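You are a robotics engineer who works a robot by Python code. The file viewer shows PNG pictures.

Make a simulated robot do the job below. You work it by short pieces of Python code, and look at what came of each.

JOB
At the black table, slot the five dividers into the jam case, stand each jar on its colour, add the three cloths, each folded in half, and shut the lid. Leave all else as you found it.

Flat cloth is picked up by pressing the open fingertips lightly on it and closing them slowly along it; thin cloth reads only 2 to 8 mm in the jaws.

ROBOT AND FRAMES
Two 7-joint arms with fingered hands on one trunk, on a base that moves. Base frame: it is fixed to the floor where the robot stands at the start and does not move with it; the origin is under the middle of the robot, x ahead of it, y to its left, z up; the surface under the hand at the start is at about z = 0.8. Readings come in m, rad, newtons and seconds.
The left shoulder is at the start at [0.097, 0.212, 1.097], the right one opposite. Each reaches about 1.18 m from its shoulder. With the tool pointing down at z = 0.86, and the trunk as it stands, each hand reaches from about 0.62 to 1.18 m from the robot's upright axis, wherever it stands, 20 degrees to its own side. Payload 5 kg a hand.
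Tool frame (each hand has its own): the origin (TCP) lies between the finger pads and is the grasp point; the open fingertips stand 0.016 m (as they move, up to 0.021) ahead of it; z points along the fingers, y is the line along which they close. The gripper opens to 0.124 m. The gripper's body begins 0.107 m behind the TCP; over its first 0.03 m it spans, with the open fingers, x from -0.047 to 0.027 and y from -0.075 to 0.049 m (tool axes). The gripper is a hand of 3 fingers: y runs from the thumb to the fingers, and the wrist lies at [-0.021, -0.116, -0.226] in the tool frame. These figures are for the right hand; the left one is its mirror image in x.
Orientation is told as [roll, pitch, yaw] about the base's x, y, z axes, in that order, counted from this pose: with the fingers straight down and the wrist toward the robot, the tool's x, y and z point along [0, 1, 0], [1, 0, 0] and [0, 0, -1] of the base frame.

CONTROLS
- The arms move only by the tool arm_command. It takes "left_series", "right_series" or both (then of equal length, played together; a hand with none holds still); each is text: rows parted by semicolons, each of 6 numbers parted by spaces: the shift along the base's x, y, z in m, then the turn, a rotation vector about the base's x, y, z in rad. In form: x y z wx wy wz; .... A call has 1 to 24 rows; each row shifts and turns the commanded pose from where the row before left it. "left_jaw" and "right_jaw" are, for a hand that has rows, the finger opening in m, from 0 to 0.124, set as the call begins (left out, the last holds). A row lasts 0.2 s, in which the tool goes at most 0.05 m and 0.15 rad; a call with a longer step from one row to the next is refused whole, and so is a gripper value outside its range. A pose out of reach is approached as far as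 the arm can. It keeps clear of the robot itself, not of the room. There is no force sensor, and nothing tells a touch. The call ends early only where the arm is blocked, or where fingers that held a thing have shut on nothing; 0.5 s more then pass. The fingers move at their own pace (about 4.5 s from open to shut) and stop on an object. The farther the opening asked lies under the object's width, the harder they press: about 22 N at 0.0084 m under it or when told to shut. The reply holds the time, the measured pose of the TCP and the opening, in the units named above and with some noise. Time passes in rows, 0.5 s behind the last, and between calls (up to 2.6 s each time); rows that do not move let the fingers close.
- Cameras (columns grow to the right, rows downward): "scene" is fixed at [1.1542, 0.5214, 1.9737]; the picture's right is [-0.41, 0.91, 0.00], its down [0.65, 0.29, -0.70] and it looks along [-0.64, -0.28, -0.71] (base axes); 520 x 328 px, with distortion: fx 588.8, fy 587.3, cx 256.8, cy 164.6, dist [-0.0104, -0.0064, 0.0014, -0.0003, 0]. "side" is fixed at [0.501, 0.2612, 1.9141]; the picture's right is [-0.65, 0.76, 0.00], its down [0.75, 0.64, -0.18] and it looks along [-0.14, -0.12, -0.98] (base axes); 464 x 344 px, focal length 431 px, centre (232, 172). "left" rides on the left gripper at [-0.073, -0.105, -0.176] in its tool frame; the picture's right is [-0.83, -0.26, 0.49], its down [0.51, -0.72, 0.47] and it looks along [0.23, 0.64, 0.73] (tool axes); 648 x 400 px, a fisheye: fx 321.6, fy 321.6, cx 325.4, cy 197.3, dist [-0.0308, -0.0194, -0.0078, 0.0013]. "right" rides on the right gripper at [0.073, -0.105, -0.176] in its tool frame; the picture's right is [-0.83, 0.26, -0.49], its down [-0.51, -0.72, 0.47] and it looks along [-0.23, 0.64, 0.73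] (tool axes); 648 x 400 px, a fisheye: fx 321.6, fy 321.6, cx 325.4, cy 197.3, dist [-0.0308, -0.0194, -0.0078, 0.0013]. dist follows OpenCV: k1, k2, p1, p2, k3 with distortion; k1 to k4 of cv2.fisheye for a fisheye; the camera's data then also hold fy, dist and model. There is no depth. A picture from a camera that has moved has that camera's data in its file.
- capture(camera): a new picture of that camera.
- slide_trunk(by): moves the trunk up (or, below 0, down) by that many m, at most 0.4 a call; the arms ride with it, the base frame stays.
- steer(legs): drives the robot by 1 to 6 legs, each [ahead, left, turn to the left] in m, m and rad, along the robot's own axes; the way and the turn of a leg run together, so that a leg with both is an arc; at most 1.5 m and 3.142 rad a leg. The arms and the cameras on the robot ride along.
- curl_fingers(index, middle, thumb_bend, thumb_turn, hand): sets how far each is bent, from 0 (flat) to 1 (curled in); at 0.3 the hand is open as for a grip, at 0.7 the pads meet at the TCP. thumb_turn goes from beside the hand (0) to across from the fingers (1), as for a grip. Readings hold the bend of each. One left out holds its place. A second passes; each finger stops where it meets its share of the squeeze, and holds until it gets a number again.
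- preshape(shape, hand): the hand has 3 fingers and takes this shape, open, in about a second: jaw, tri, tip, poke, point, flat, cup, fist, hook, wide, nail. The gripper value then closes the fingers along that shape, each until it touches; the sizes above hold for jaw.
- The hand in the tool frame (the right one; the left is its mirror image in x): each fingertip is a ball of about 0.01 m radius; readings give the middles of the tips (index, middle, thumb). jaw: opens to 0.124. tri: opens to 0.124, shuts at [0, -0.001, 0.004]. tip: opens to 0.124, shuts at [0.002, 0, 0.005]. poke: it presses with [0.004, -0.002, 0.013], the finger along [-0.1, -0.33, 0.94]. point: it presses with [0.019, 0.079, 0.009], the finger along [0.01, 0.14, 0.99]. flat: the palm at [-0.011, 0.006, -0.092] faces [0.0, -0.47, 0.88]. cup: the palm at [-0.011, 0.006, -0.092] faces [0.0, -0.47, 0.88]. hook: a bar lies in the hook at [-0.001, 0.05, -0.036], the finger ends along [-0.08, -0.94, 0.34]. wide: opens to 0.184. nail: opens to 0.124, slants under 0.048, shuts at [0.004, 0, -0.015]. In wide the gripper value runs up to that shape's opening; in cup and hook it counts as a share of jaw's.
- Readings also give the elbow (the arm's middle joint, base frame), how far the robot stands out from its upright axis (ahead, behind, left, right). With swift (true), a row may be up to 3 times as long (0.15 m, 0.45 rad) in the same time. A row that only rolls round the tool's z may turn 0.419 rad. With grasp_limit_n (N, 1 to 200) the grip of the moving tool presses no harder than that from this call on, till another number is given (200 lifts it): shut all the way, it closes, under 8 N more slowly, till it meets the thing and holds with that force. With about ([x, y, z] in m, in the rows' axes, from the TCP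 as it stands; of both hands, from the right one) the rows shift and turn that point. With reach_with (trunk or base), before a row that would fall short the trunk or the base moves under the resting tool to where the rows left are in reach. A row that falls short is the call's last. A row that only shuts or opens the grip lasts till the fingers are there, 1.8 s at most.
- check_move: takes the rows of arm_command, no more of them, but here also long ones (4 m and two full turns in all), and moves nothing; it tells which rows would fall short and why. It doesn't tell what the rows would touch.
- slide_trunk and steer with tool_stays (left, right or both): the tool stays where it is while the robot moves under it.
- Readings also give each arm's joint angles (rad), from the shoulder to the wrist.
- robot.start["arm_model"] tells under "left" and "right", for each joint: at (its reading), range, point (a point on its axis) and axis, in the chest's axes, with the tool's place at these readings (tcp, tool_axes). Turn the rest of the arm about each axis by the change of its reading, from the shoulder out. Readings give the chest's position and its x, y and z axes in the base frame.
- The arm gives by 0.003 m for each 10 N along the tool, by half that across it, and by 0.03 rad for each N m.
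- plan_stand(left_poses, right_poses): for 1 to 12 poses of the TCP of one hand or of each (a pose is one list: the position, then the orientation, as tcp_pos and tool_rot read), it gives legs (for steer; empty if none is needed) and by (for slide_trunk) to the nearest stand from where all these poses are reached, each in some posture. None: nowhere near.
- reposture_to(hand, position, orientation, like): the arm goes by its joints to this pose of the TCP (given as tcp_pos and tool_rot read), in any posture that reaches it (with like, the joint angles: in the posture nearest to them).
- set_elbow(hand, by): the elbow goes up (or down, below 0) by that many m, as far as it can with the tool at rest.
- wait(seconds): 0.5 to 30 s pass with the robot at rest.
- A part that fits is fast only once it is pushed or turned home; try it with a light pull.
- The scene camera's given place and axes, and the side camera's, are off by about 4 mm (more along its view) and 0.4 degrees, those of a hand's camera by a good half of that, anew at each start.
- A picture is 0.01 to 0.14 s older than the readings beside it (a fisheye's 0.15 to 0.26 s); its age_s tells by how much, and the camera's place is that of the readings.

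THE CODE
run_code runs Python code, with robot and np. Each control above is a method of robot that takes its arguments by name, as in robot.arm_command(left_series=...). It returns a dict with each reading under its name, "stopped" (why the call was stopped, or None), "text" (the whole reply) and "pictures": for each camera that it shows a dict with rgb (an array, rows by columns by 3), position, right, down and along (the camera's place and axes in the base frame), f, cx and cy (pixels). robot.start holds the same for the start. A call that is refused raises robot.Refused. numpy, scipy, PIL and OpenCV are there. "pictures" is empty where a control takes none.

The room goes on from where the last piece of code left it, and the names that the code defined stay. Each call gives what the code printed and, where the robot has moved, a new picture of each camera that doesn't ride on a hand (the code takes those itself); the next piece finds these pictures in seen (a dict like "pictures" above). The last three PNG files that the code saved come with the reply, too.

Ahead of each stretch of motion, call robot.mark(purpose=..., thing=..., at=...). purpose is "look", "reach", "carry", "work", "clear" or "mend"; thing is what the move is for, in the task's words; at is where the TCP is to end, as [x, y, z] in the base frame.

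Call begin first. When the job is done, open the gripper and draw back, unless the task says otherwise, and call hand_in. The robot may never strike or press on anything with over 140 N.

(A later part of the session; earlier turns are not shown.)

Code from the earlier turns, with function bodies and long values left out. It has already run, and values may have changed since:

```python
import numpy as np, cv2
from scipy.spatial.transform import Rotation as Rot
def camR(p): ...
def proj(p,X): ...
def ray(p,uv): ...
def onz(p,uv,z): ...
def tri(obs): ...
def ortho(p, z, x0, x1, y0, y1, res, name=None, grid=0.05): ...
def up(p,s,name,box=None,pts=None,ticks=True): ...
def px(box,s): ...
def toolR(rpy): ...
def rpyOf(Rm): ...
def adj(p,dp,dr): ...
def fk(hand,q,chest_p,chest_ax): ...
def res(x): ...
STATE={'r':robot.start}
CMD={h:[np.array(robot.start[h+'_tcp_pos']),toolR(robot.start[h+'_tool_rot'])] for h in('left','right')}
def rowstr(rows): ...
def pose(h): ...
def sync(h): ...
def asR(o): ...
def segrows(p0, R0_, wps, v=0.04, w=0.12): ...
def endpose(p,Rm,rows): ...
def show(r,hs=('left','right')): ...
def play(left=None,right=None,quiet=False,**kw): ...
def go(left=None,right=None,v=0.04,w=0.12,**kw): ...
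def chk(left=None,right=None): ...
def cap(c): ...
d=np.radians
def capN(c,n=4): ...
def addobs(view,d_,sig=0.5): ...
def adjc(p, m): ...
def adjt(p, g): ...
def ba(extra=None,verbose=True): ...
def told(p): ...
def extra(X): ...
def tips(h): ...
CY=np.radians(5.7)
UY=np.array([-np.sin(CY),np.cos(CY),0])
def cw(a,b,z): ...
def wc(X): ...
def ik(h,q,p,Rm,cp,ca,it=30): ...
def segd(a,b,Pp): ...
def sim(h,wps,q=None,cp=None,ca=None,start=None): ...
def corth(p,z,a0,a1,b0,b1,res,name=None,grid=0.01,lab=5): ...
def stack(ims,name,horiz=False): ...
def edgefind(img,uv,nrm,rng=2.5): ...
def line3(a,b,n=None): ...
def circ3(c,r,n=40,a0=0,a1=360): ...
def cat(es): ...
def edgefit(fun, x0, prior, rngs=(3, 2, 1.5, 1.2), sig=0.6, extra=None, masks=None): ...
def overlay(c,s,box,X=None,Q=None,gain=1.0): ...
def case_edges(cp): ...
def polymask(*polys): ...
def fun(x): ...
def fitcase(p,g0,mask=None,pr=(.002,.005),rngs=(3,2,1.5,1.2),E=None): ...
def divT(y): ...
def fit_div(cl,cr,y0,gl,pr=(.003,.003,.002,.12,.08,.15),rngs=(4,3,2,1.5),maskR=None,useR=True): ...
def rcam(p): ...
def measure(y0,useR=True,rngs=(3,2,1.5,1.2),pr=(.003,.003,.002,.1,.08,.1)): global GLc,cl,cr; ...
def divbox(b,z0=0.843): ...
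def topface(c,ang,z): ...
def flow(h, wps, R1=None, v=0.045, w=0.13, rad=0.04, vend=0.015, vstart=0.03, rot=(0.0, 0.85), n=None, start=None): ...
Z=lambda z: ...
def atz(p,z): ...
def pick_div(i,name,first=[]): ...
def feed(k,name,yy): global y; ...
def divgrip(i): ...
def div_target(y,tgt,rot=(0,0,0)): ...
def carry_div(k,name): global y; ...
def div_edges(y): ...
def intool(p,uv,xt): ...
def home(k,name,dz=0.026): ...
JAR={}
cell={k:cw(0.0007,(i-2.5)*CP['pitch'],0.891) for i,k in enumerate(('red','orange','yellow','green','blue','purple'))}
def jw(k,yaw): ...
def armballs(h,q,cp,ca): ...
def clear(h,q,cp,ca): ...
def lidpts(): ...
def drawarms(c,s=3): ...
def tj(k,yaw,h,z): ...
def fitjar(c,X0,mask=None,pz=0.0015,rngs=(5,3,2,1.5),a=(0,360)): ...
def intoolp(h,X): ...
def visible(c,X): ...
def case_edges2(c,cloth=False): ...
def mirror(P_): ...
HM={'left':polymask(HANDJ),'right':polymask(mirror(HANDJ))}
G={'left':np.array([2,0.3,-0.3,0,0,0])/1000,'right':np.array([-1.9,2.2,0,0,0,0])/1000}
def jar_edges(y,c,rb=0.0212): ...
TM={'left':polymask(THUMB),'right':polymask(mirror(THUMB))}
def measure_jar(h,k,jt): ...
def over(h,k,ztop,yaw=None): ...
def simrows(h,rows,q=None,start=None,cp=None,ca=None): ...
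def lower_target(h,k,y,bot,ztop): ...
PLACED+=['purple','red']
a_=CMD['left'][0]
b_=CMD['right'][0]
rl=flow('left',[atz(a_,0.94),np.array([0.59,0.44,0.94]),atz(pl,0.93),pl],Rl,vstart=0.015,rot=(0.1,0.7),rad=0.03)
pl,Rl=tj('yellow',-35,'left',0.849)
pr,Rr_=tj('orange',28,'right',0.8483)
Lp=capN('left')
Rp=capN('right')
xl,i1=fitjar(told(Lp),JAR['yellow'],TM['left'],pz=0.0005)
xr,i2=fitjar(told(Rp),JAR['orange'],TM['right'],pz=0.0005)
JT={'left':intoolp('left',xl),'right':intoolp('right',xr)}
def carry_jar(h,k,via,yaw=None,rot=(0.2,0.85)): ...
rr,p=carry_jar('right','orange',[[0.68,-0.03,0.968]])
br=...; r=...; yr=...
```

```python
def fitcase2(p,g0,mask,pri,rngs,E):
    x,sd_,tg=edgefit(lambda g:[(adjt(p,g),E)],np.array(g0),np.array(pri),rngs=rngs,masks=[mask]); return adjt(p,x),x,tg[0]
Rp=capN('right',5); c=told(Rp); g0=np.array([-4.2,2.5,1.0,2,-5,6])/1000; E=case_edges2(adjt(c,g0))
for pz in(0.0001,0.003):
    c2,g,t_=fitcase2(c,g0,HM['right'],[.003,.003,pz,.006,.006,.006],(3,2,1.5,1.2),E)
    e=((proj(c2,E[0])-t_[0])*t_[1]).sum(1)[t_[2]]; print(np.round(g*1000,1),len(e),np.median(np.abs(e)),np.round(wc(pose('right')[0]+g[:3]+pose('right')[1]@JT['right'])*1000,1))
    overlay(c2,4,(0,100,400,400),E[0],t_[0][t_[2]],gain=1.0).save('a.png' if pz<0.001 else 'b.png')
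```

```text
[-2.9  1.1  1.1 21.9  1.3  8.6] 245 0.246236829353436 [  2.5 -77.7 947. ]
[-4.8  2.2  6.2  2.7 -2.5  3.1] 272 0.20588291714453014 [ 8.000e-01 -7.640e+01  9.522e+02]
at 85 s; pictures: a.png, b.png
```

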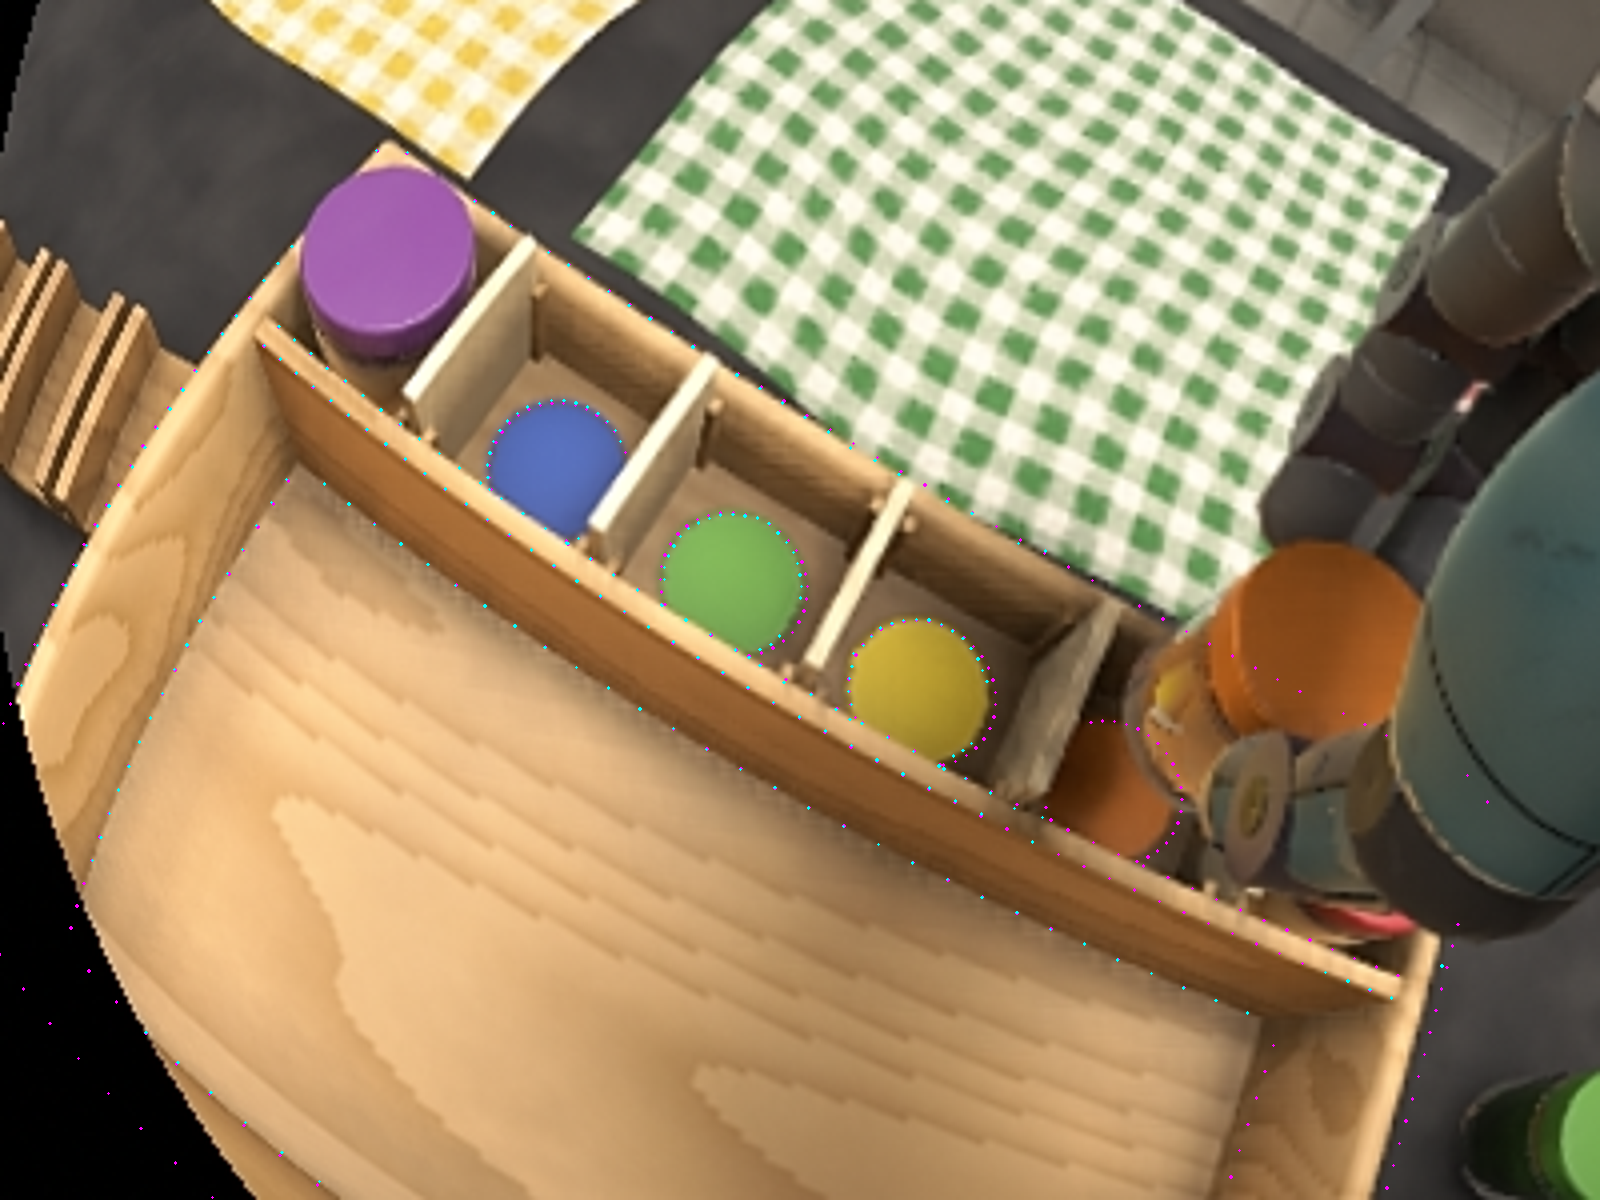

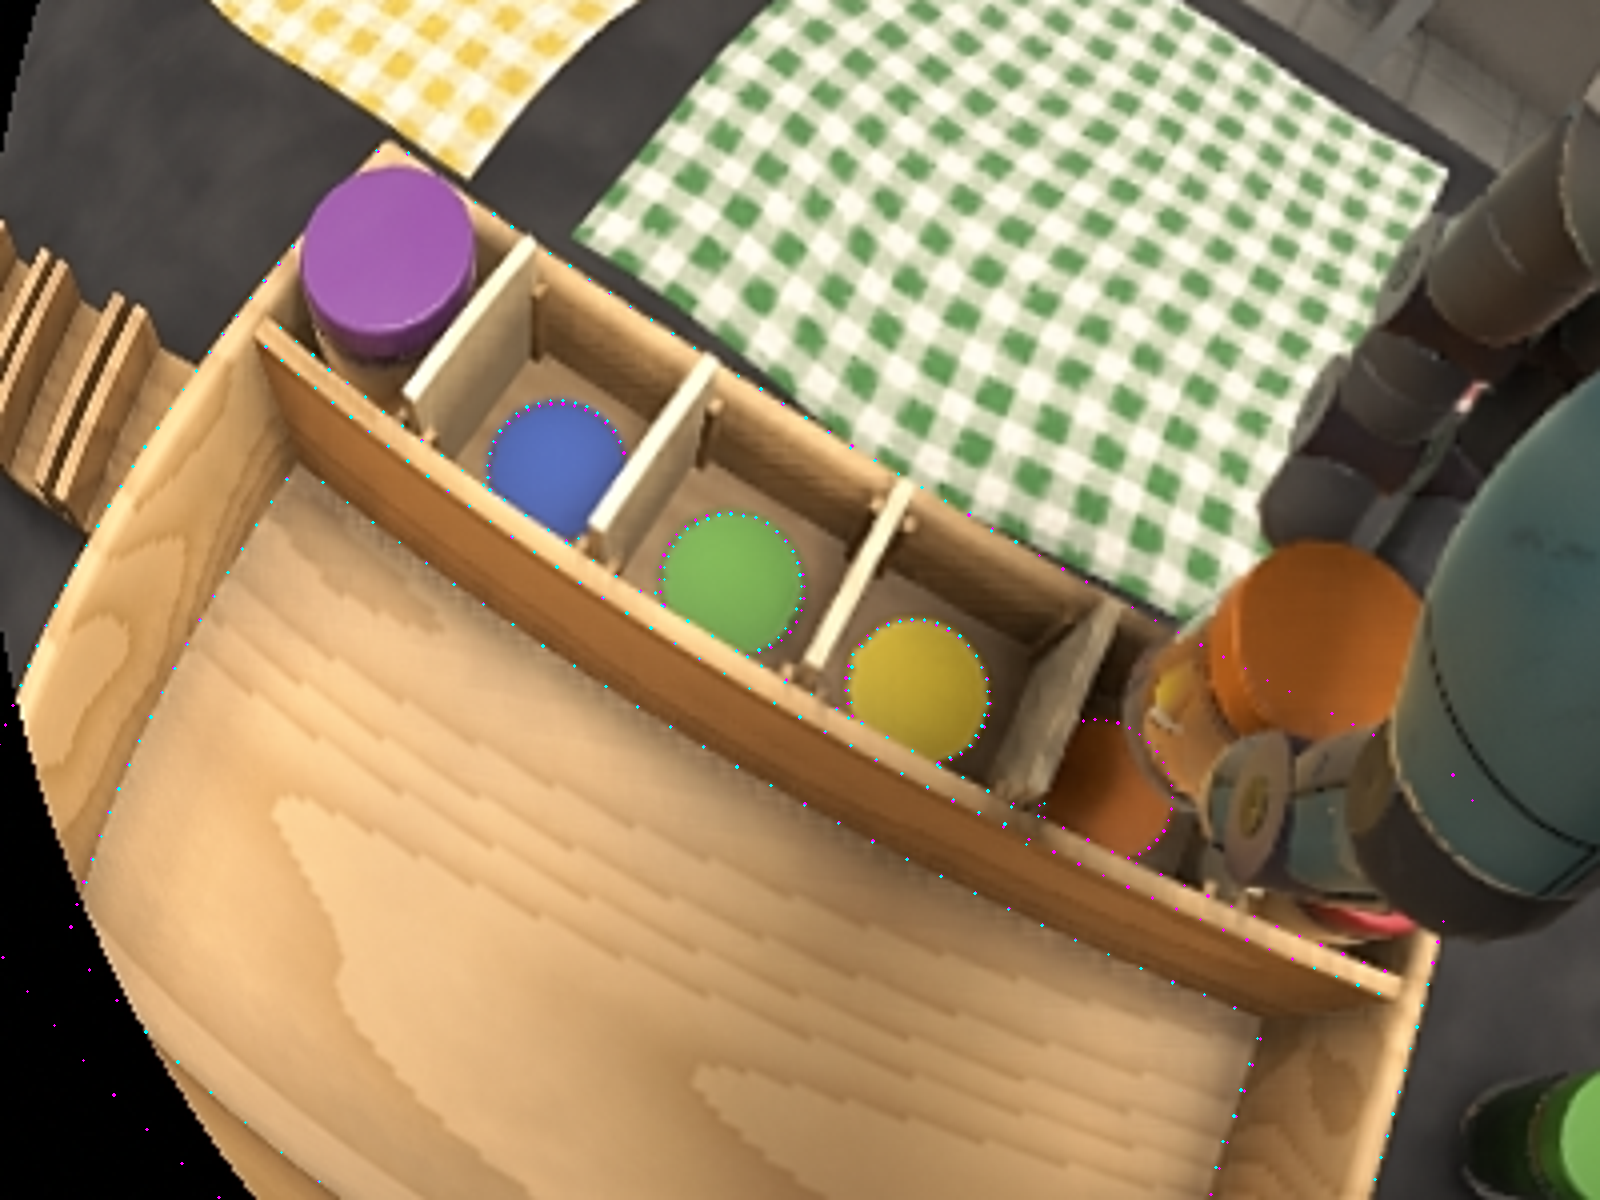

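```python
def set_jar(h,k,y,bot,zend):
    t=lower_target(h,k,y,bot,0.0); f0=np.array(STATE['r'][h+'_fingertips'])
    r=go(**{h:[(atz(t,zend+0.049),None,1),(atz(t,zend+0.022),None,3),(atz(t,zend+0.005),None,2),(atz(t,zend),None,2)]})
    ez=pose(h)[0][2]-zend; print('ez',ez,'df',np.abs(np.array(r[h+'_fingertips'])-f0).max())
    p=capN(h,2); return ez,overlay(told(p),4,(250,170,450,370) if h=='left' else (200,170,400,370),gain=1.2)
ez,i1=set_jar('right','orange',yr,br,0.8892); i1.save('a.png')
```

```text
t 87.3 stopped None
right [0.6987, 0.1401, 0.8895] [0.0, -0.002, 0.098] gap 0.0348 elbow [0.5601, -0.3348, 1.1041] q [2.203, 0.335, -1.546, 1.93, 0.944, -1.545, 1.497]
  err [ 0.6 -0.1  0.3] [ 0.    -0.002 -0.001]
ez 0.00029999999999996696 df 0.0
at 87 s; pictures: scene, side, a.png
```

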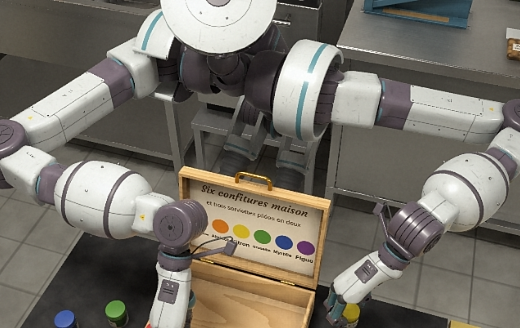

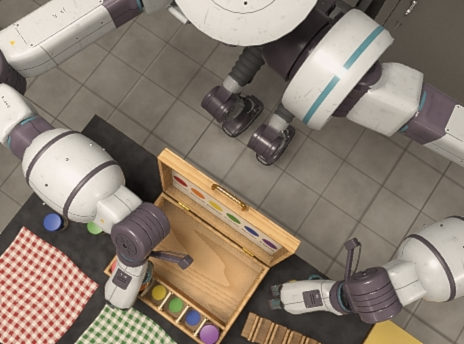

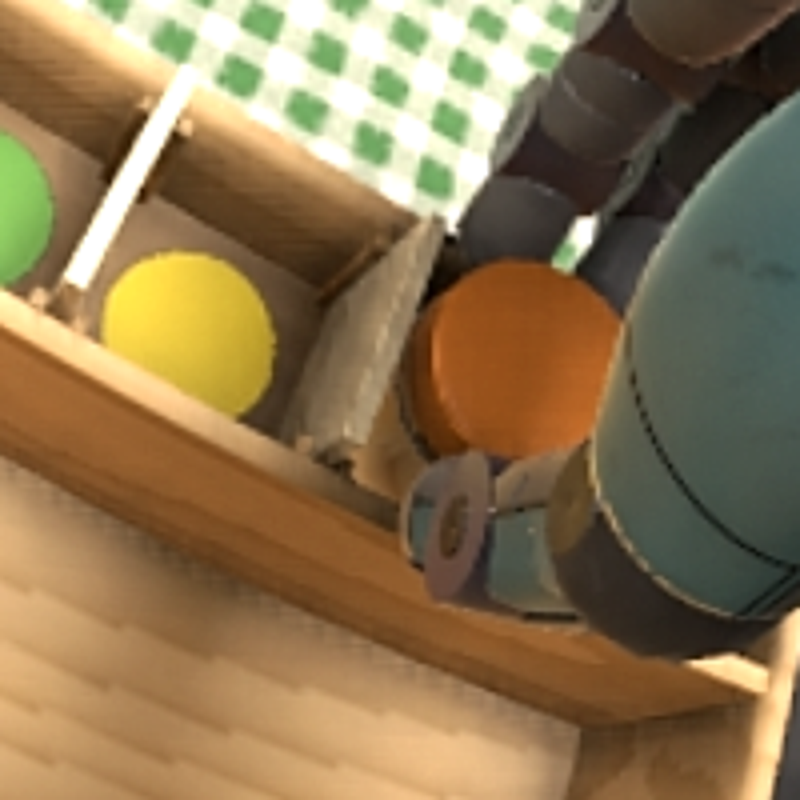

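```python
PLACED+=['orange']
pr,Rr_=tj('blue',8,'right',0.895); b_=CMD['right'][0]
rr=flow('right',[atz(b_,0.94),atz(pr,0.94),pr],Rr_,vstart=0.015,rad=0.03)
for yw in(5.7,-4,-10):
    rl,pl=carry_jar('left','yellow',[[0.62,0.42,0.968],[0.69,0.29,0.968]],yaw=yw,rot=(0.35,0.9))
    simrows('left',rl+segrows(*endpose(*CMD['left'],rl),[(atz(pl,0.89),None,3)]))
```

```text
left 17 rows e0.000 elb [0.38 0.6  1.17] q [-0.68  2.14  1.3   2.22  1.02 -1.31  1.42] up 0.124 fore 0.022 wr 0.060 hand 0.054 cam 0.067
left 17 rows e0.000 elb [0.36 0.61 1.16] q [-0.68  2.1   1.3   2.21  1.05 -1.19  1.23] up 0.134 fore 0.022 wr 0.066 hand 0.054 cam 0.069
left 17 rows e0.000 elb [0.35 0.61 1.16] q [-0.68  2.08  1.3   2.2   1.08 -1.12  1.11] up 0.140 fore 0.025 wr 0.070 hand 0.054 cam 0.071
at 87 s; pictures: none, as the robot has not moved
```

```python
rl,pl=carry_jar('left','yellow',[[0.62,0.42,0.968],[0.69,0.29,0.968]],yaw=2,rot=(0.35,0.9))
robot.mark(purpose='clear',thing='orange jar',at=list(atz(b_,0.94)))
r=play(right=[np.zeros(6)],right_jaw=0.056,quiet=True)
robot.mark(purpose='carry',thing='yellow jar',at=list(atz(pl,0.891)))
r=play(left=rl,right=rr,right_jaw=0.064); print(r['left_fingertips'])
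yl,bl,i1=measure_jar('left','yellow',JT['left'])
xr,i2=fitjar(told(capN('right')),JAR['blue']); print(np.round(xr,4),np.round(JAR['blue'],4)); stack([i1,i2],'a.png',True)
simrows('left',segrows(*CMD['left'],[(atz(pl,0.89),None,3)]));
```

```text
t 91.9 stopped None
left [0.6893, 0.1913, 0.9458] [0.0, 0.004, 0.035] gap 0.0326 elbow [0.3651, 0.5991, 1.1871] q [-0.597, 2.129, 1.34, 2.199, 1.147, -1.307, 1.295]
right [0.7346, -0.1179, 0.8941] [-0.002, -0.004, 0.142] gap 0.0622 elbow [0.4321, -0.5552, 1.095] q [2.178, 0.873, -1.504, 2.08, 1.012, -1.319, 1.126]
  err [ 0.   0.4 -0.9] [-0.     0.004  0.   ]
  err [ 0.4  0.7 -0.9] [-0.001 -0.004  0.002]
[[-0.008, 0.0258, 0.0051], [0.0155, 0.0251, 0.005], [0.0007, -0.0294, 0.0027]]
left yellow g [-1.2 -0.9 -0.9 -2.3  1.  -2.1] top [-6.000e-01  1.700e+00  9.459e+02] bot [1.000e-01 3.200e+00 8.969e+02] pred [  1.    1.  946.2]
[ 0.7372 -0.1243  0.8495] [ 0.7362 -0.1224  0.8499]
left 3 rows e0.000 elb [0.37 0.6  1.17] q [-0.67  2.13  1.29  2.22  1.03 -1.26  1.35] up 0.128 fore 0.022 wr 0.062 hand 0.127 cam 0.106
at 92 s; pictures: scene, side, a.png
```

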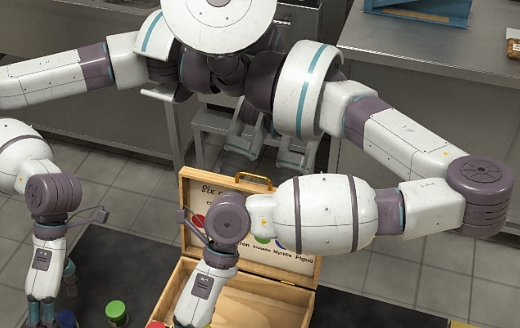

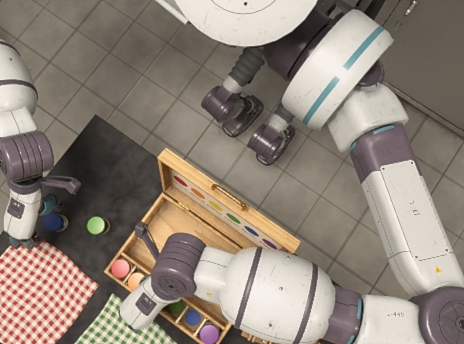

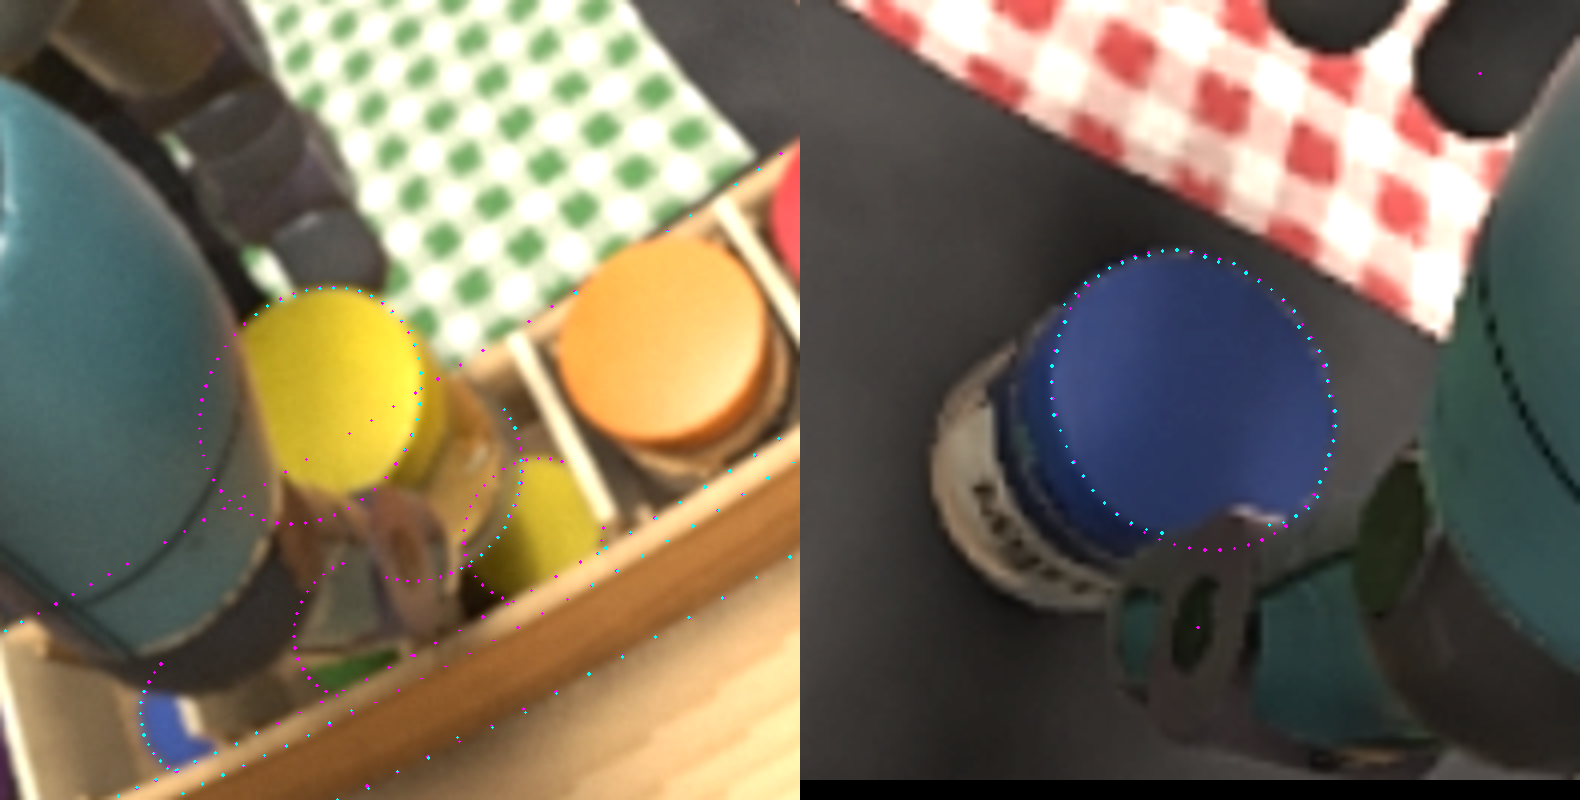

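```python
JAR['blue']=xr; pr,Rr_=tj('blue',8,'right',0.848)
t=lower_target('left','yellow',yl,bl,0.0); zend=0.8925
rl=segrows(*CMD['left'],[(atz(t,zend+0.049),None,1),(atz(t,zend+0.022),None,3),(atz(t,zend+0.005),None,2),(atz(t,zend),None,2)])
r=play(left=rl,right=flow('right',[pr],vend=0.008,n=5)); print(r['left_fingertips'])
overlay(told(capN('left',2)),4,(250,170,450,370),gain=1.2).save('a.png')
```

```text
t 93.8 stopped None
left [0.6905, 0.1893, 0.8931] [0.0, 0.002, 0.033] gap 0.0337 elbow [0.373, 0.5979, 1.1659] q [-0.681, 2.133, 1.304, 2.21, 1.035, -1.265, 1.346]
right [0.7357, -0.1199, 0.8477] [-0.002, -0.004, 0.142] gap 0.0622 elbow [0.4301, -0.556, 1.0761] q [2.119, 0.874, -1.545, 2.075, 0.932, -1.269, 1.15]
  err [0.8 0.7 0.6] [-0.     0.002 -0.002]
  err [ 0.5  0.6 -0.3] [-0.001 -0.004  0.002]
[[-0.0082, 0.0244, 0.0044], [0.0155, 0.0251, 0.005], [0.0001, -0.0307, 0.0038]]
at 94 s; pictures: scene, side, a.png
```

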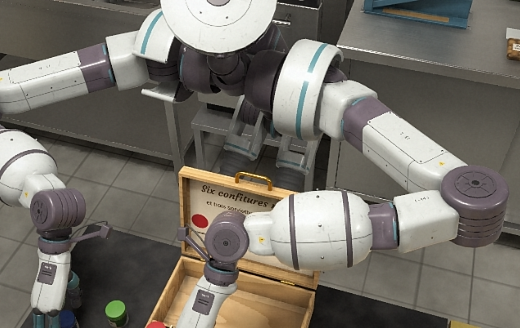

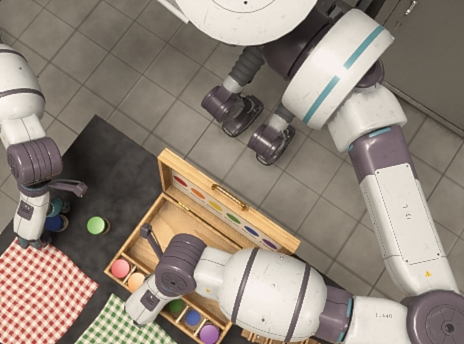

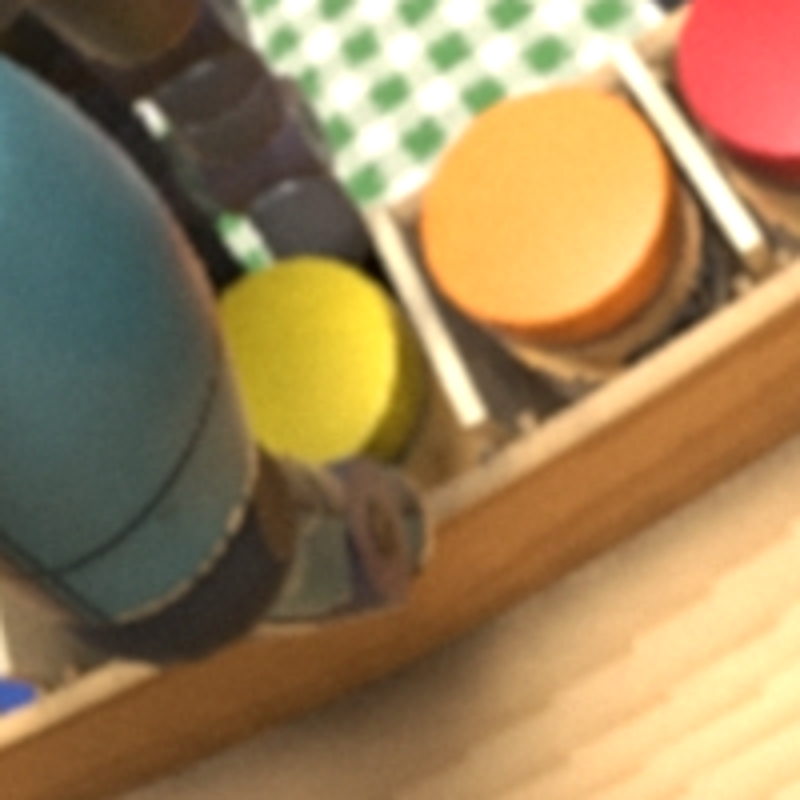

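```python
PLACED+=['yellow']
robot.mark(purpose='reach',thing='blue jar',at=list(pr))
r=play(left=[np.zeros(6)],right=[np.zeros(6)],left_jaw=0.056,right_jaw=0.03,grasp_limit_n=14); print(r['right_fingertips'])
xr,i2=fitjar(told(capN('right')),JAR['blue'],TM['right'],pz=0.0005); JT['right']=intoolp('right',xr); print(JT['right'])
if r['right_finger_gap']>0.031 and r['left_finger_gap']>0.05:
    robot.mark(purpose='carry',thing='blue jar',at=list(atz(cell['blue'],0.89)))
    r=robot.slide_trunk(by=0.15); STATE['r']=r; sync('left'); sync('right'); show(r); print(r['text'])
i2.save('a.png')
```

```text
t 95.4 stopped None
left [0.69, 0.1893, 0.8923] [0.0, 0.004, 0.033] gap 0.0577 elbow [0.373, 0.598, 1.1651] q [-0.681, 2.131, 1.304, 2.21, 1.035, -1.264, 1.346]
right [0.7358, -0.12, 0.8477] [-0.002, -0.004, 0.142] gap 0.0355 elbow [0.4301, -0.556, 1.0761] q [2.119, 0.874, -1.545, 2.075, 0.932, -1.269, 1.15]
  err [ 0.3  0.7 -0.2] [-0.     0.004 -0.002]
  err [ 0.6  0.5 -0.3] [-0.001 -0.004  0.002]
[[0.0089, 0.0259, 0.0039], [-0.0147, 0.0278, 0.0051], [0.0, -0.0279, 0.0026]]
[-0.00526189  0.00076163 -0.0017343 ]
t 97.8 stopped None
left [0.6912, 0.1892, 1.0409] [0.0, -0.002, 0.033] gap 0.0573 elbow [0.3498, 0.536, 1.4601] q [-0.361, 2.347, 0.716, 2.147, 1.127, -0.909, 1.51]
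right [0.7367, -0.1214, 0.996] [-0.003, 0.0, 0.143] gap 0.0348 elbow [0.403, -0.5081, 1.0628] q [1.487, 0.726, -0.922, 2.007, 0.775, -1.552, 0.848]
clock: 97.8
left_tcp_pos: [0.6912, 0.1892, 1.0409]
left_tool_rot: [0.0, -0.002, 0.033]
left_finger_gap: 0.0573
left_shape: jaw
left_bend: [0.52, 0.52, 0.52, 1.0]
left_fingertips: [[-0.0073, 0.0379, 0.0051], [0.016, 0.0379, 0.0047], [0.0001, -0.0394, 0.0026]]
left_joint angles: [-0.361, 2.347, 0.716, 2.147, 1.127, -0.909, 1.51]
left_elbow: [0.3498, 0.536, 1.4601]
right_tcp_pos: [0.7367, -0.1214, 0.996]
right_tool_rot: [-0.003, 0.0, 0.143]
right_finger_gap: 0.0348
right_shape: jaw
right_bend: [0.6, 0.58, 0.59, 1.0]
right_fingertips: [[0.0092, 0.025, 0.0041], [-0.0147, 0.0278, 0.0051], [0.0, -0.0279, 0.0026]]
right_joint angles: [1.487, 0.726, -0.922, 2.007, 0.775, -1.552, 0.848]
right_elbow: [0.403, -0.5081, 1.0628]
trunk travel left (down, up): [-0.436, 0.127]
robot x, y, heading: [0.0007, -0.0071, 0.002]
stands out: [0.82, 0.26, 0.63, 0.6]
chest position: [0.0544, -0.0001, 1.2517]
chest axes: [[0.8915, -0.0001, -0.4531], [0.0001, 1.0, 0.0], [0.4531, -0.0001, 0.8915]]
at 98 s; pictures: scene, side, a.png
```

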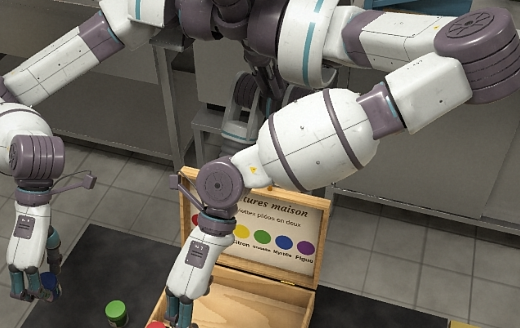

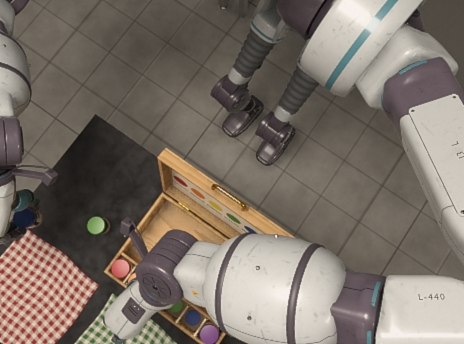

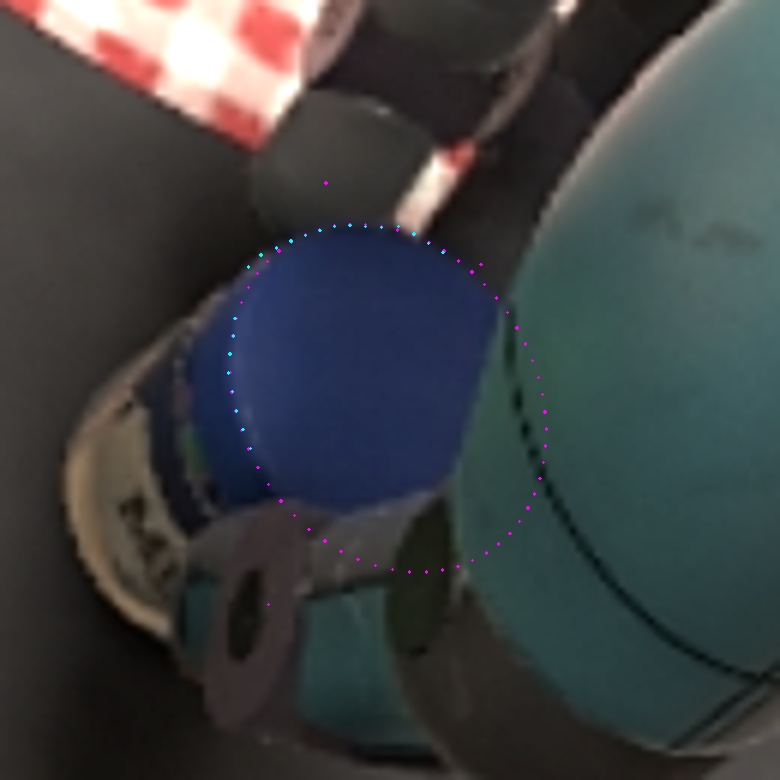

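```python
def swivel(h,q,cp,ca,zel):
    q=np.array(q,float); p,Rm,pts,axs=fk(h,q,cp,ca)
    for i in range(300):
        t,Rc,pts,axs=fk(h,q,cp,ca)
        if abs(pts[3][2]-zel)<0.004: break
        J=np.r_[np.cross(axs,t-pts).T,0.3*axs.T]; n=np.linalg.svd(J)[2][-1]
        dz=fk(h,q+0.01*n,cp,ca)[2][3][2]-pts[3][2]; q=q+0.015*n*np.sign(dz*(zel-pts[3][2])); q,e=ik(h,q,p,Rm,cp,ca)
    return q
r=STATE['r']; cp,ca=r['chest position'],r['chest axes']
pb,Rb=over('right','blue',0.948)
rr=flow('right',[atz(pb,0.975),pb,atz(pb,0.89)],Rb)
simrows('right',rr)
qr=swivel('right',r['right_joint angles'],cp,ca,1.33); print(np.round(qr,2)); _,qr2=simrows('right',rr,q=qr)
def hR(h,yaw,pitch):
    # yaw: wrist outward (deg); pitch: wrist forward along the case's a axis (deg)
    s=-1 if h=='left' else 1
    return Rot.from_rotvec(d(pitch)*UY).as_matrix()@toolR([0,0,CY+s*d(yaw)])
print(np.round(hR('left',0,20)@np.array([0.021,-0.116,-0.226]),3))
def standsim(dx,dy,dth,yaw0,yaw1,p1,p2,qs):
    Rz=Rot.from_rotvec([0,0,dth]).as_matrix(); cp2=Rz@np.array(cp)+[dx,dy,0]; ca2=(Rz@np.array(ca).T).T
    for h in('left','right'):
        s=1 if h=='left' else -1; q=qs[h]; t,Rm,_,_=fk(h,q,cp2,ca2); stt=(t,Rm)
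        for bc in(0.29,0,-0.287):
            rows=segrows(*stt,[(cw(0.204,bc+s*0.1,0.95),hR(h,yaw0,0)),(cw(0.204,bc+s*0.1,0.815),None)]); print('pick',bc,end=' '); _,q=simrows(h,rows,q,stt,cp2,ca2); stt=endpose(*stt,rows)
            rows=segrows(*stt,[(cw(0.2,bc+s*0.1,1.03),None),(cw(-0.08,s*0.1,1.03),hR(h,yaw1,p1*.7)),(cw(-0.17,s*0.1,0.98),hR(h,yaw1,p1)),(cw(-0.17,s*0.1,0.925),None),(cw(-0.085,s*0.1,0.875),hR(h,yaw1,p2))]); print('  lay',end=' '); _,q=simrows(h,rows,q,stt,cp2,ca2); stt=endpose(*stt,rows)
standsim(0.04,0.16,CY,12,30,22,8,{'left':r['left_joint angles'],'right':qr})
```

```text
right 13 rows e0.000 elb [ 0.49 -0.16  1.01] q [ 1.52 -0.03 -1.28  1.59  0.4  -1.67  1.24] up 0.128 fore 0.009 wr 0.065 hand 0.130 cam 0.114
[ 2.32  0.81 -1.97  2.01  1.04 -1.04  1.26]
right 13 rows e0.000 elb [ 0.55 -0.16  1.26] q [ 2.11 -0.04 -1.91  1.59  0.96 -1.26  1.74] up 0.200 fore 0.072 wr 0.064 hand 0.130 cam 0.114
[-0.034  0.018  0.252]
pick 0.29 left 11 rows e0.000 elb [0.4  0.74 1.32] q [-0.8   2.35  0.59  1.46  1.42 -0.26  0.69] up 0.258 fore 0.217 wr 0.192 hand 0.233 cam 0.210
  lay left 25 rows e0.000 elb [0.41 0.71 1.38] q [-0.65  2.43  0.69  2.27  0.82 -0.64  1.41] up 0.262 fore 0.053 wr 0.030 hand 0.018 cam 0.019
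pick 0 left 12 rows e0.011 elb [0.48 0.66 1.23] q [-1.09  2.54  1.13  1.59  0.9  -0.73  1.19] up 0.203 fore 0.087 wr 0.064 hand 0.112 cam 0.065
  lay left 21 rows e0.000 elb [0.37 0.77 1.25] q [-1.03  2.23  1.15  2.27  0.92 -0.91  1.09] up 0.204 fore 0.053 wr 0.028 hand 0.018 cam 0.019
pick -0.287 left 15 rows e0.228 elb [0.47 0.67 1.26] q [-1.03  2.52  1.12  1.85  0.66 -0.63  1.56] up 0.213 fore 0.076 wr 0.053 hand 0.103 cam 0.056
  lay left 25 rows e0.240 elb [0.37 0.77 1.23] q [-1.11  2.21  1.25  2.27  0.92 -0.95  1.05] up 0.213 fore 0.053 wr 0.028 hand 0.018 cam 0.019
pick 0.29 right 13 rows e0.000 elb [ 0.61 -0.01  1.21] q [ 2.    0.1  -1.97  1.28  0.96 -0.89  1.32] up 0.079 fore 0.139 wr 0.190 hand 0.246 cam 0.219
  lay right 25 rows e0.000 elb [ 0.47 -0.39  1.25] q [ 2.11  0.97 -1.99  2.27  0.94 -0.9   1.03] up 0.096 fore 0.053 wr 0.028 hand 0.018 cam 0.019
pick 0 right 12 rows e0.000 elb [ 0.56 -0.26  1.21] q [ 1.99  0.63 -1.93  1.57  0.91 -0.77  1.1 ] up 0.186 fore 0.087 wr 0.062 hand 0.112 cam 0.065
  lay right 21 rows e0.000 elb [ 0.47 -0.39  1.24] q [ 2.09  0.97 -1.97  2.27  0.94 -0.9   1.03] up 0.195 fore 0.053 wr 0.028 hand 0.018 cam 0.019
pick -0.287 right 15 rows e0.000 elb [ 0.46 -0.39  1.22] q [ 2.03  0.97 -1.99  1.44  1.32 -0.53  0.47] up 0.251 fore 0.085 wr 0.061 hand 0.103 cam 0.055
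  lay right 25 rows e0.000 elb [ 0.47 -0.38  1.26] q [ 2.14  0.96 -2.02  2.27  0.93 -0.88  1.05] up 0.254 fore 0.053 wr 0.028 hand 0.018 cam 0.019
at 98 s; pictures: none, as the robot has not moved
```

```python
r=robot.set_elbow(hand='right',by=0.27); STATE['r']=r; show(r,['right'])
pb,Rb=over('right','blue',0.948)
rr=flow('right',[atz(pb,0.975),pb],Rb,vend=0.01)
rl=flow('left',[cw(0.20,0.27,1.0)],hR('left',12,0),v=0.05)
if min(simrows('right',rr+segrows(*endpose(*CMD['right'],rr),[(atz(pb,0.89),None,3)]))[0],simrows('left',rl)[0])>0.02 and r['right_finger_gap']>0.03:
    r=play(left=rl,right=rr); print(r['right_fingertips'])
    yr,br,i3=measure_jar('right','blue',JT['right']); i3.save('a.png')
```

```text
t 100.5 stopped None
right [0.7356, -0.1211, 0.9978] [0.0, -0.002, 0.141] gap 0.0348 elbow [0.4151, -0.5352, 1.3289] q [2.332, 0.808, -1.97, 2.011, 1.04, -1.035, 1.26]
right 15 rows e0.000 elb [ 0.55 -0.16  1.26] q [ 2.12 -0.04 -1.92  1.59  0.96 -1.25  1.74] up 0.200 fore 0.072 wr 0.064 hand 0.130 cam 0.114
left 9 rows e0.000 elb [0.33 0.6  1.36] q [-0.56  2.15  0.69  1.41  1.81 -0.59  0.2 ] up 0.242 fore 0.170 wr 0.145 hand 0.184 cam 0.173
t 103.6 stopped None
left [0.8562, 0.5024, 1.0014] [0.0, 0.005, -0.107] gap 0.0573 elbow [0.328, 0.5989, 1.362] q [-0.571, 2.15, 0.707, 1.41, 1.801, -0.602, 0.209]
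right [0.6813, 0.293, 0.9417] [0.0, -0.002, 0.094] gap 0.0348 elbow [0.5469, -0.166, 1.2849] q [2.149, -0.023, -1.845, 1.611, 1.0, -1.314, 1.695]
  err [-2.2  0.1  1.4] [0.001 0.005 0.003]
  err [-1.6  0.8  1.6] [ 0.    -0.002 -0.005]
[[0.0092, 0.025, 0.0041], [-0.0147, 0.0278, 0.0051], [0.0, -0.0279, 0.0026]]
right blue g [-4.5  0.4  0.5  1.1 -5.8  9.4] top [-1.800e+00 -8.000e-01  9.437e+02] bot [ 2.000e-01 -9.000e-01  8.947e+02] pred [-1.40e+00 -8.00e-01  9.44e+02]
at 104 s; pictures: scene, side, a.png
```

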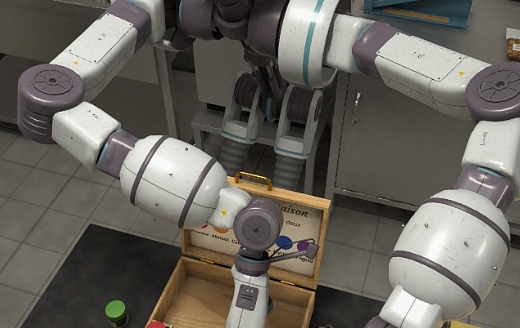

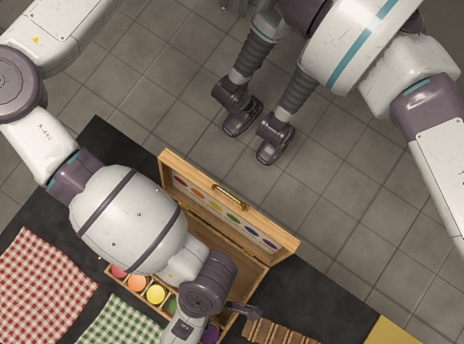

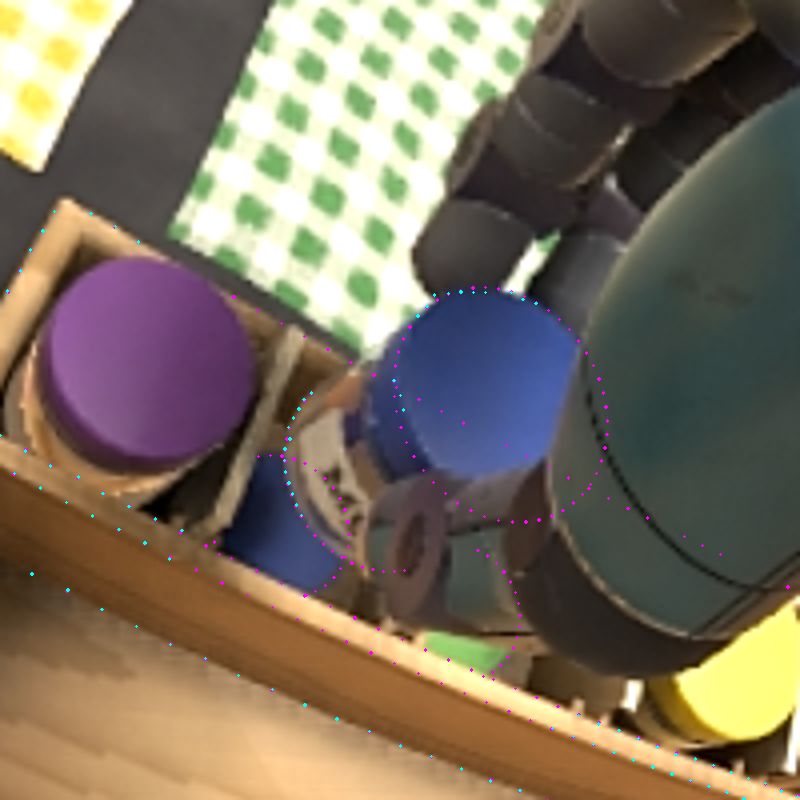

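```python
sync('left'); sync('right')
ez,i1=set_jar('right','blue',yr,br,0.8897); i1.save('a.png')
```

```text
t 105.6 stopped None
right [0.6822, 0.2937, 0.8902] [-0.002, 0.0, 0.094] gap 0.0359 elbow [0.5491, -0.1649, 1.2309] q [2.037, -0.024, -1.834, 1.581, 0.895, -1.328, 1.688]
  err [ 0.5 -0.2  0.5] [-0.002  0.002 -0.   ]
ez 0.0004999999999999449 df 0.0006999999999999992
at 106 s; pictures: scene, side, a.png
```

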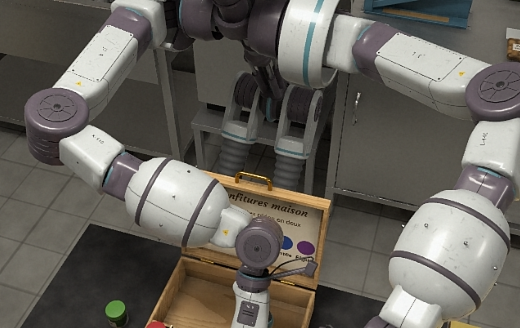

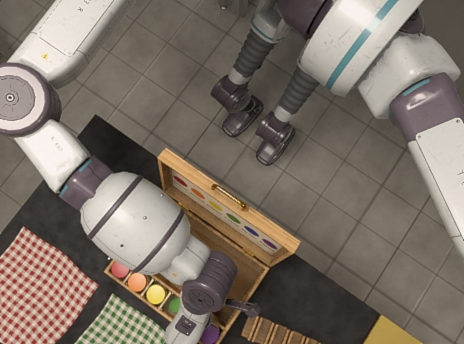

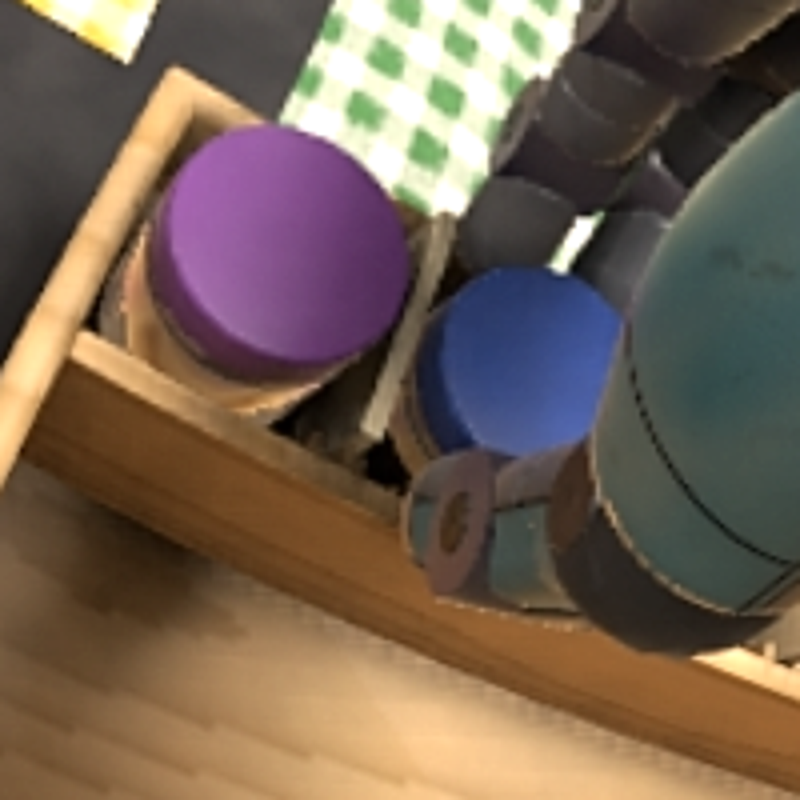

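```python
PLACED+=['blue']
pr,Rr_=tj('green',8,'right',0.895); b_=CMD['right'][0]
rr=flow('right',[atz(b_,0.94),atz(pr,0.94),pr],Rr_,vstart=0.015,rad=0.03)
if simrows('right',rr)[0]>0.02:
    robot.mark(purpose='clear',thing='blue jar',at=list(atz(b_,0.94)))
    r=play(right=[np.zeros(6)],right_jaw=0.056,quiet=True)
    robot.mark(purpose='reach',thing='green jar',at=list(atz(pr,0.848)))
    r=play(right=rr,right_jaw=0.064)
    xr,i2=fitjar(told(capN('right')),JAR['green']); print(np.round(xr,4),np.round(JAR['green'],4)); i2.save('a.png')
```

```text
right 11 rows e0.000 elb [ 0.47 -0.48  1.25] q [ 2.1   0.67 -1.93  2.1   0.77 -1.17  1.54] up 0.196 fore 0.074 wr 0.050 hand 0.108 cam 0.069
t 109.6 stopped None
right [0.67, -0.0324, 0.8952] [0.005, -0.004, 0.14] gap 0.0622 elbow [0.4669, -0.4829, 1.254] q [2.105, 0.672, -1.927, 2.101, 0.766, -1.168, 1.545]
  err [ 0.4 -0.8  0.2] [ 0.006 -0.003  0.   ]
[ 0.6724 -0.0374  0.8501] [ 0.6716 -0.0353  0.8504]
at 110 s; pictures: scene, side, a.png
```

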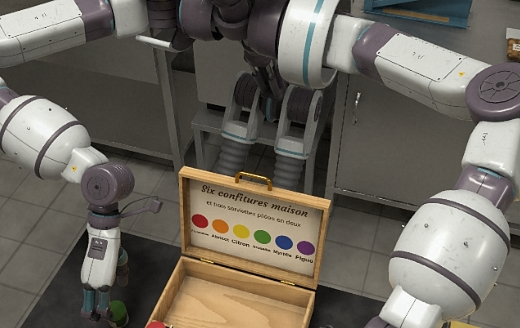

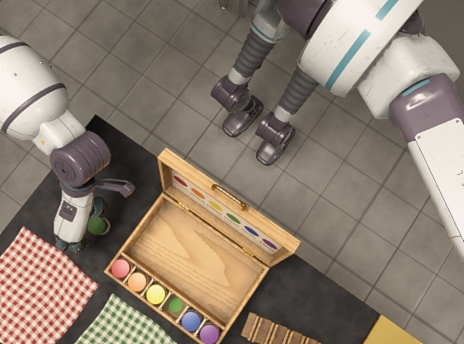

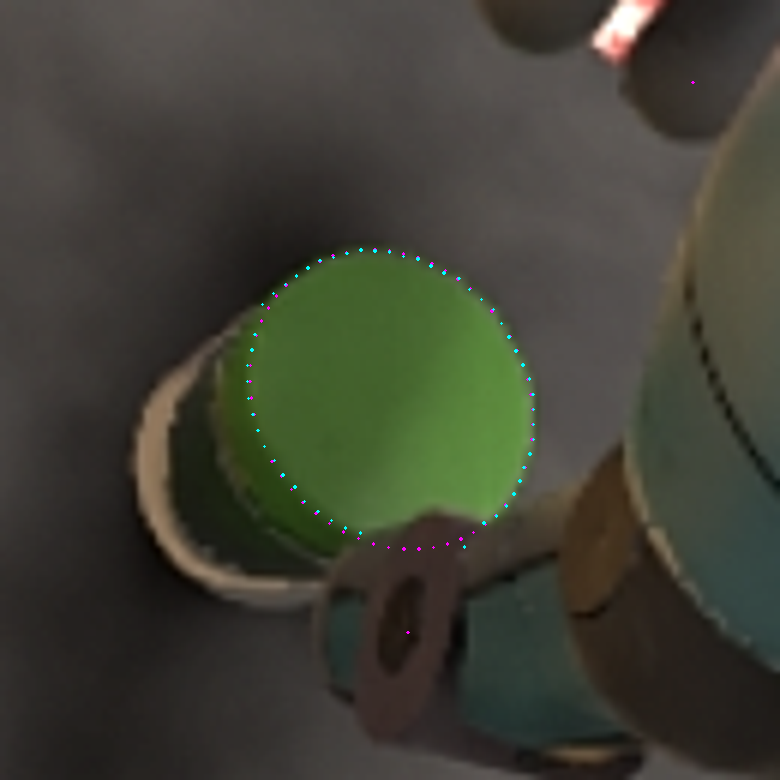

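```python
JAR['green']=xr; pr,Rr_=tj('green',8,'right',0.848)
r=play(right=flow('right',[pr],vend=0.01,n=3),quiet=True)
r=play(right=[np.zeros(6)],right_jaw=0.03,grasp_limit_n=14); print(r['right_fingertips'])
xr,i2=fitjar(told(capN('right')),JAR['green'],TM['right'],pz=0.0005); JT['right']=intoolp('right',xr); print(JT['right'])
G['right']=np.array([-4.5,1.0,0.5,1,-5,8])/1000
p,Rm=over('right','green',0.949); a_=CMD['right'][0]
rr=flow('right',[atz(a_,0.968),atz(p,0.968),p],Rm,vstart=0.012,vend=0.01,rad=0.025)
if simrows('right',rr)[0]>0.02 and r['right_finger_gap']>0.031:
    robot.mark(purpose='carry',thing='green jar',at=list(atz(p,0.89)))
    r=play(right=rr); print(r['right_fingertips'])
    yr,br,i3=measure_jar('right','green',JT['right']); stack([i2,i3],'a.png',True)
```

```text
t 111.8 stopped None
right [0.67, -0.0338, 0.8479] [0.003, -0.004, 0.14] gap 0.0385 elbow [0.47, -0.479, 1.2261] q [2.033, 0.66, -1.957, 2.068, 0.675, -1.14, 1.576]
  err [-0.3 -0.2 -0.1] [ 0.004 -0.004  0.   ]
[[0.009, 0.0267, 0.0034], [-0.0158, 0.0272, 0.0044], [0.0004, -0.027, 0.0033]]
[-0.0037943   0.00153489 -0.00219812]
right 12 rows e0.000 elb [ 0.55 -0.22  1.27] q [ 2.12  0.09 -1.8   1.71  0.96 -1.34  1.66] up 0.250 fore 0.093 wr 0.069 hand 0.116 cam 0.065
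t 114.8 stopped None
right [0.6874, 0.2411, 0.9462] [0.0, -0.003, 0.103] gap 0.0348 elbow [0.55, -0.2231, 1.2729] q [2.124, 0.096, -1.806, 1.71, 0.955, -1.337, 1.656]
  err [ 0.4 -0.5 -0.1] [ 0.    -0.003  0.004]
[[0.009, 0.0257, 0.0049], [-0.0166, 0.028, 0.0047], [0.0005, -0.0286, 0.0025]]
right green g [-4.   1.1  0.8 -1.1 -4.1  0. ] top [-5.000e-01 -7.000e-01  9.489e+02] bot [  1.5  -1.5 899.9] pred [ 9.000e-01 -5.000e-01  9.492e+02]
at 115 s; pictures: scene, side, a.png
```

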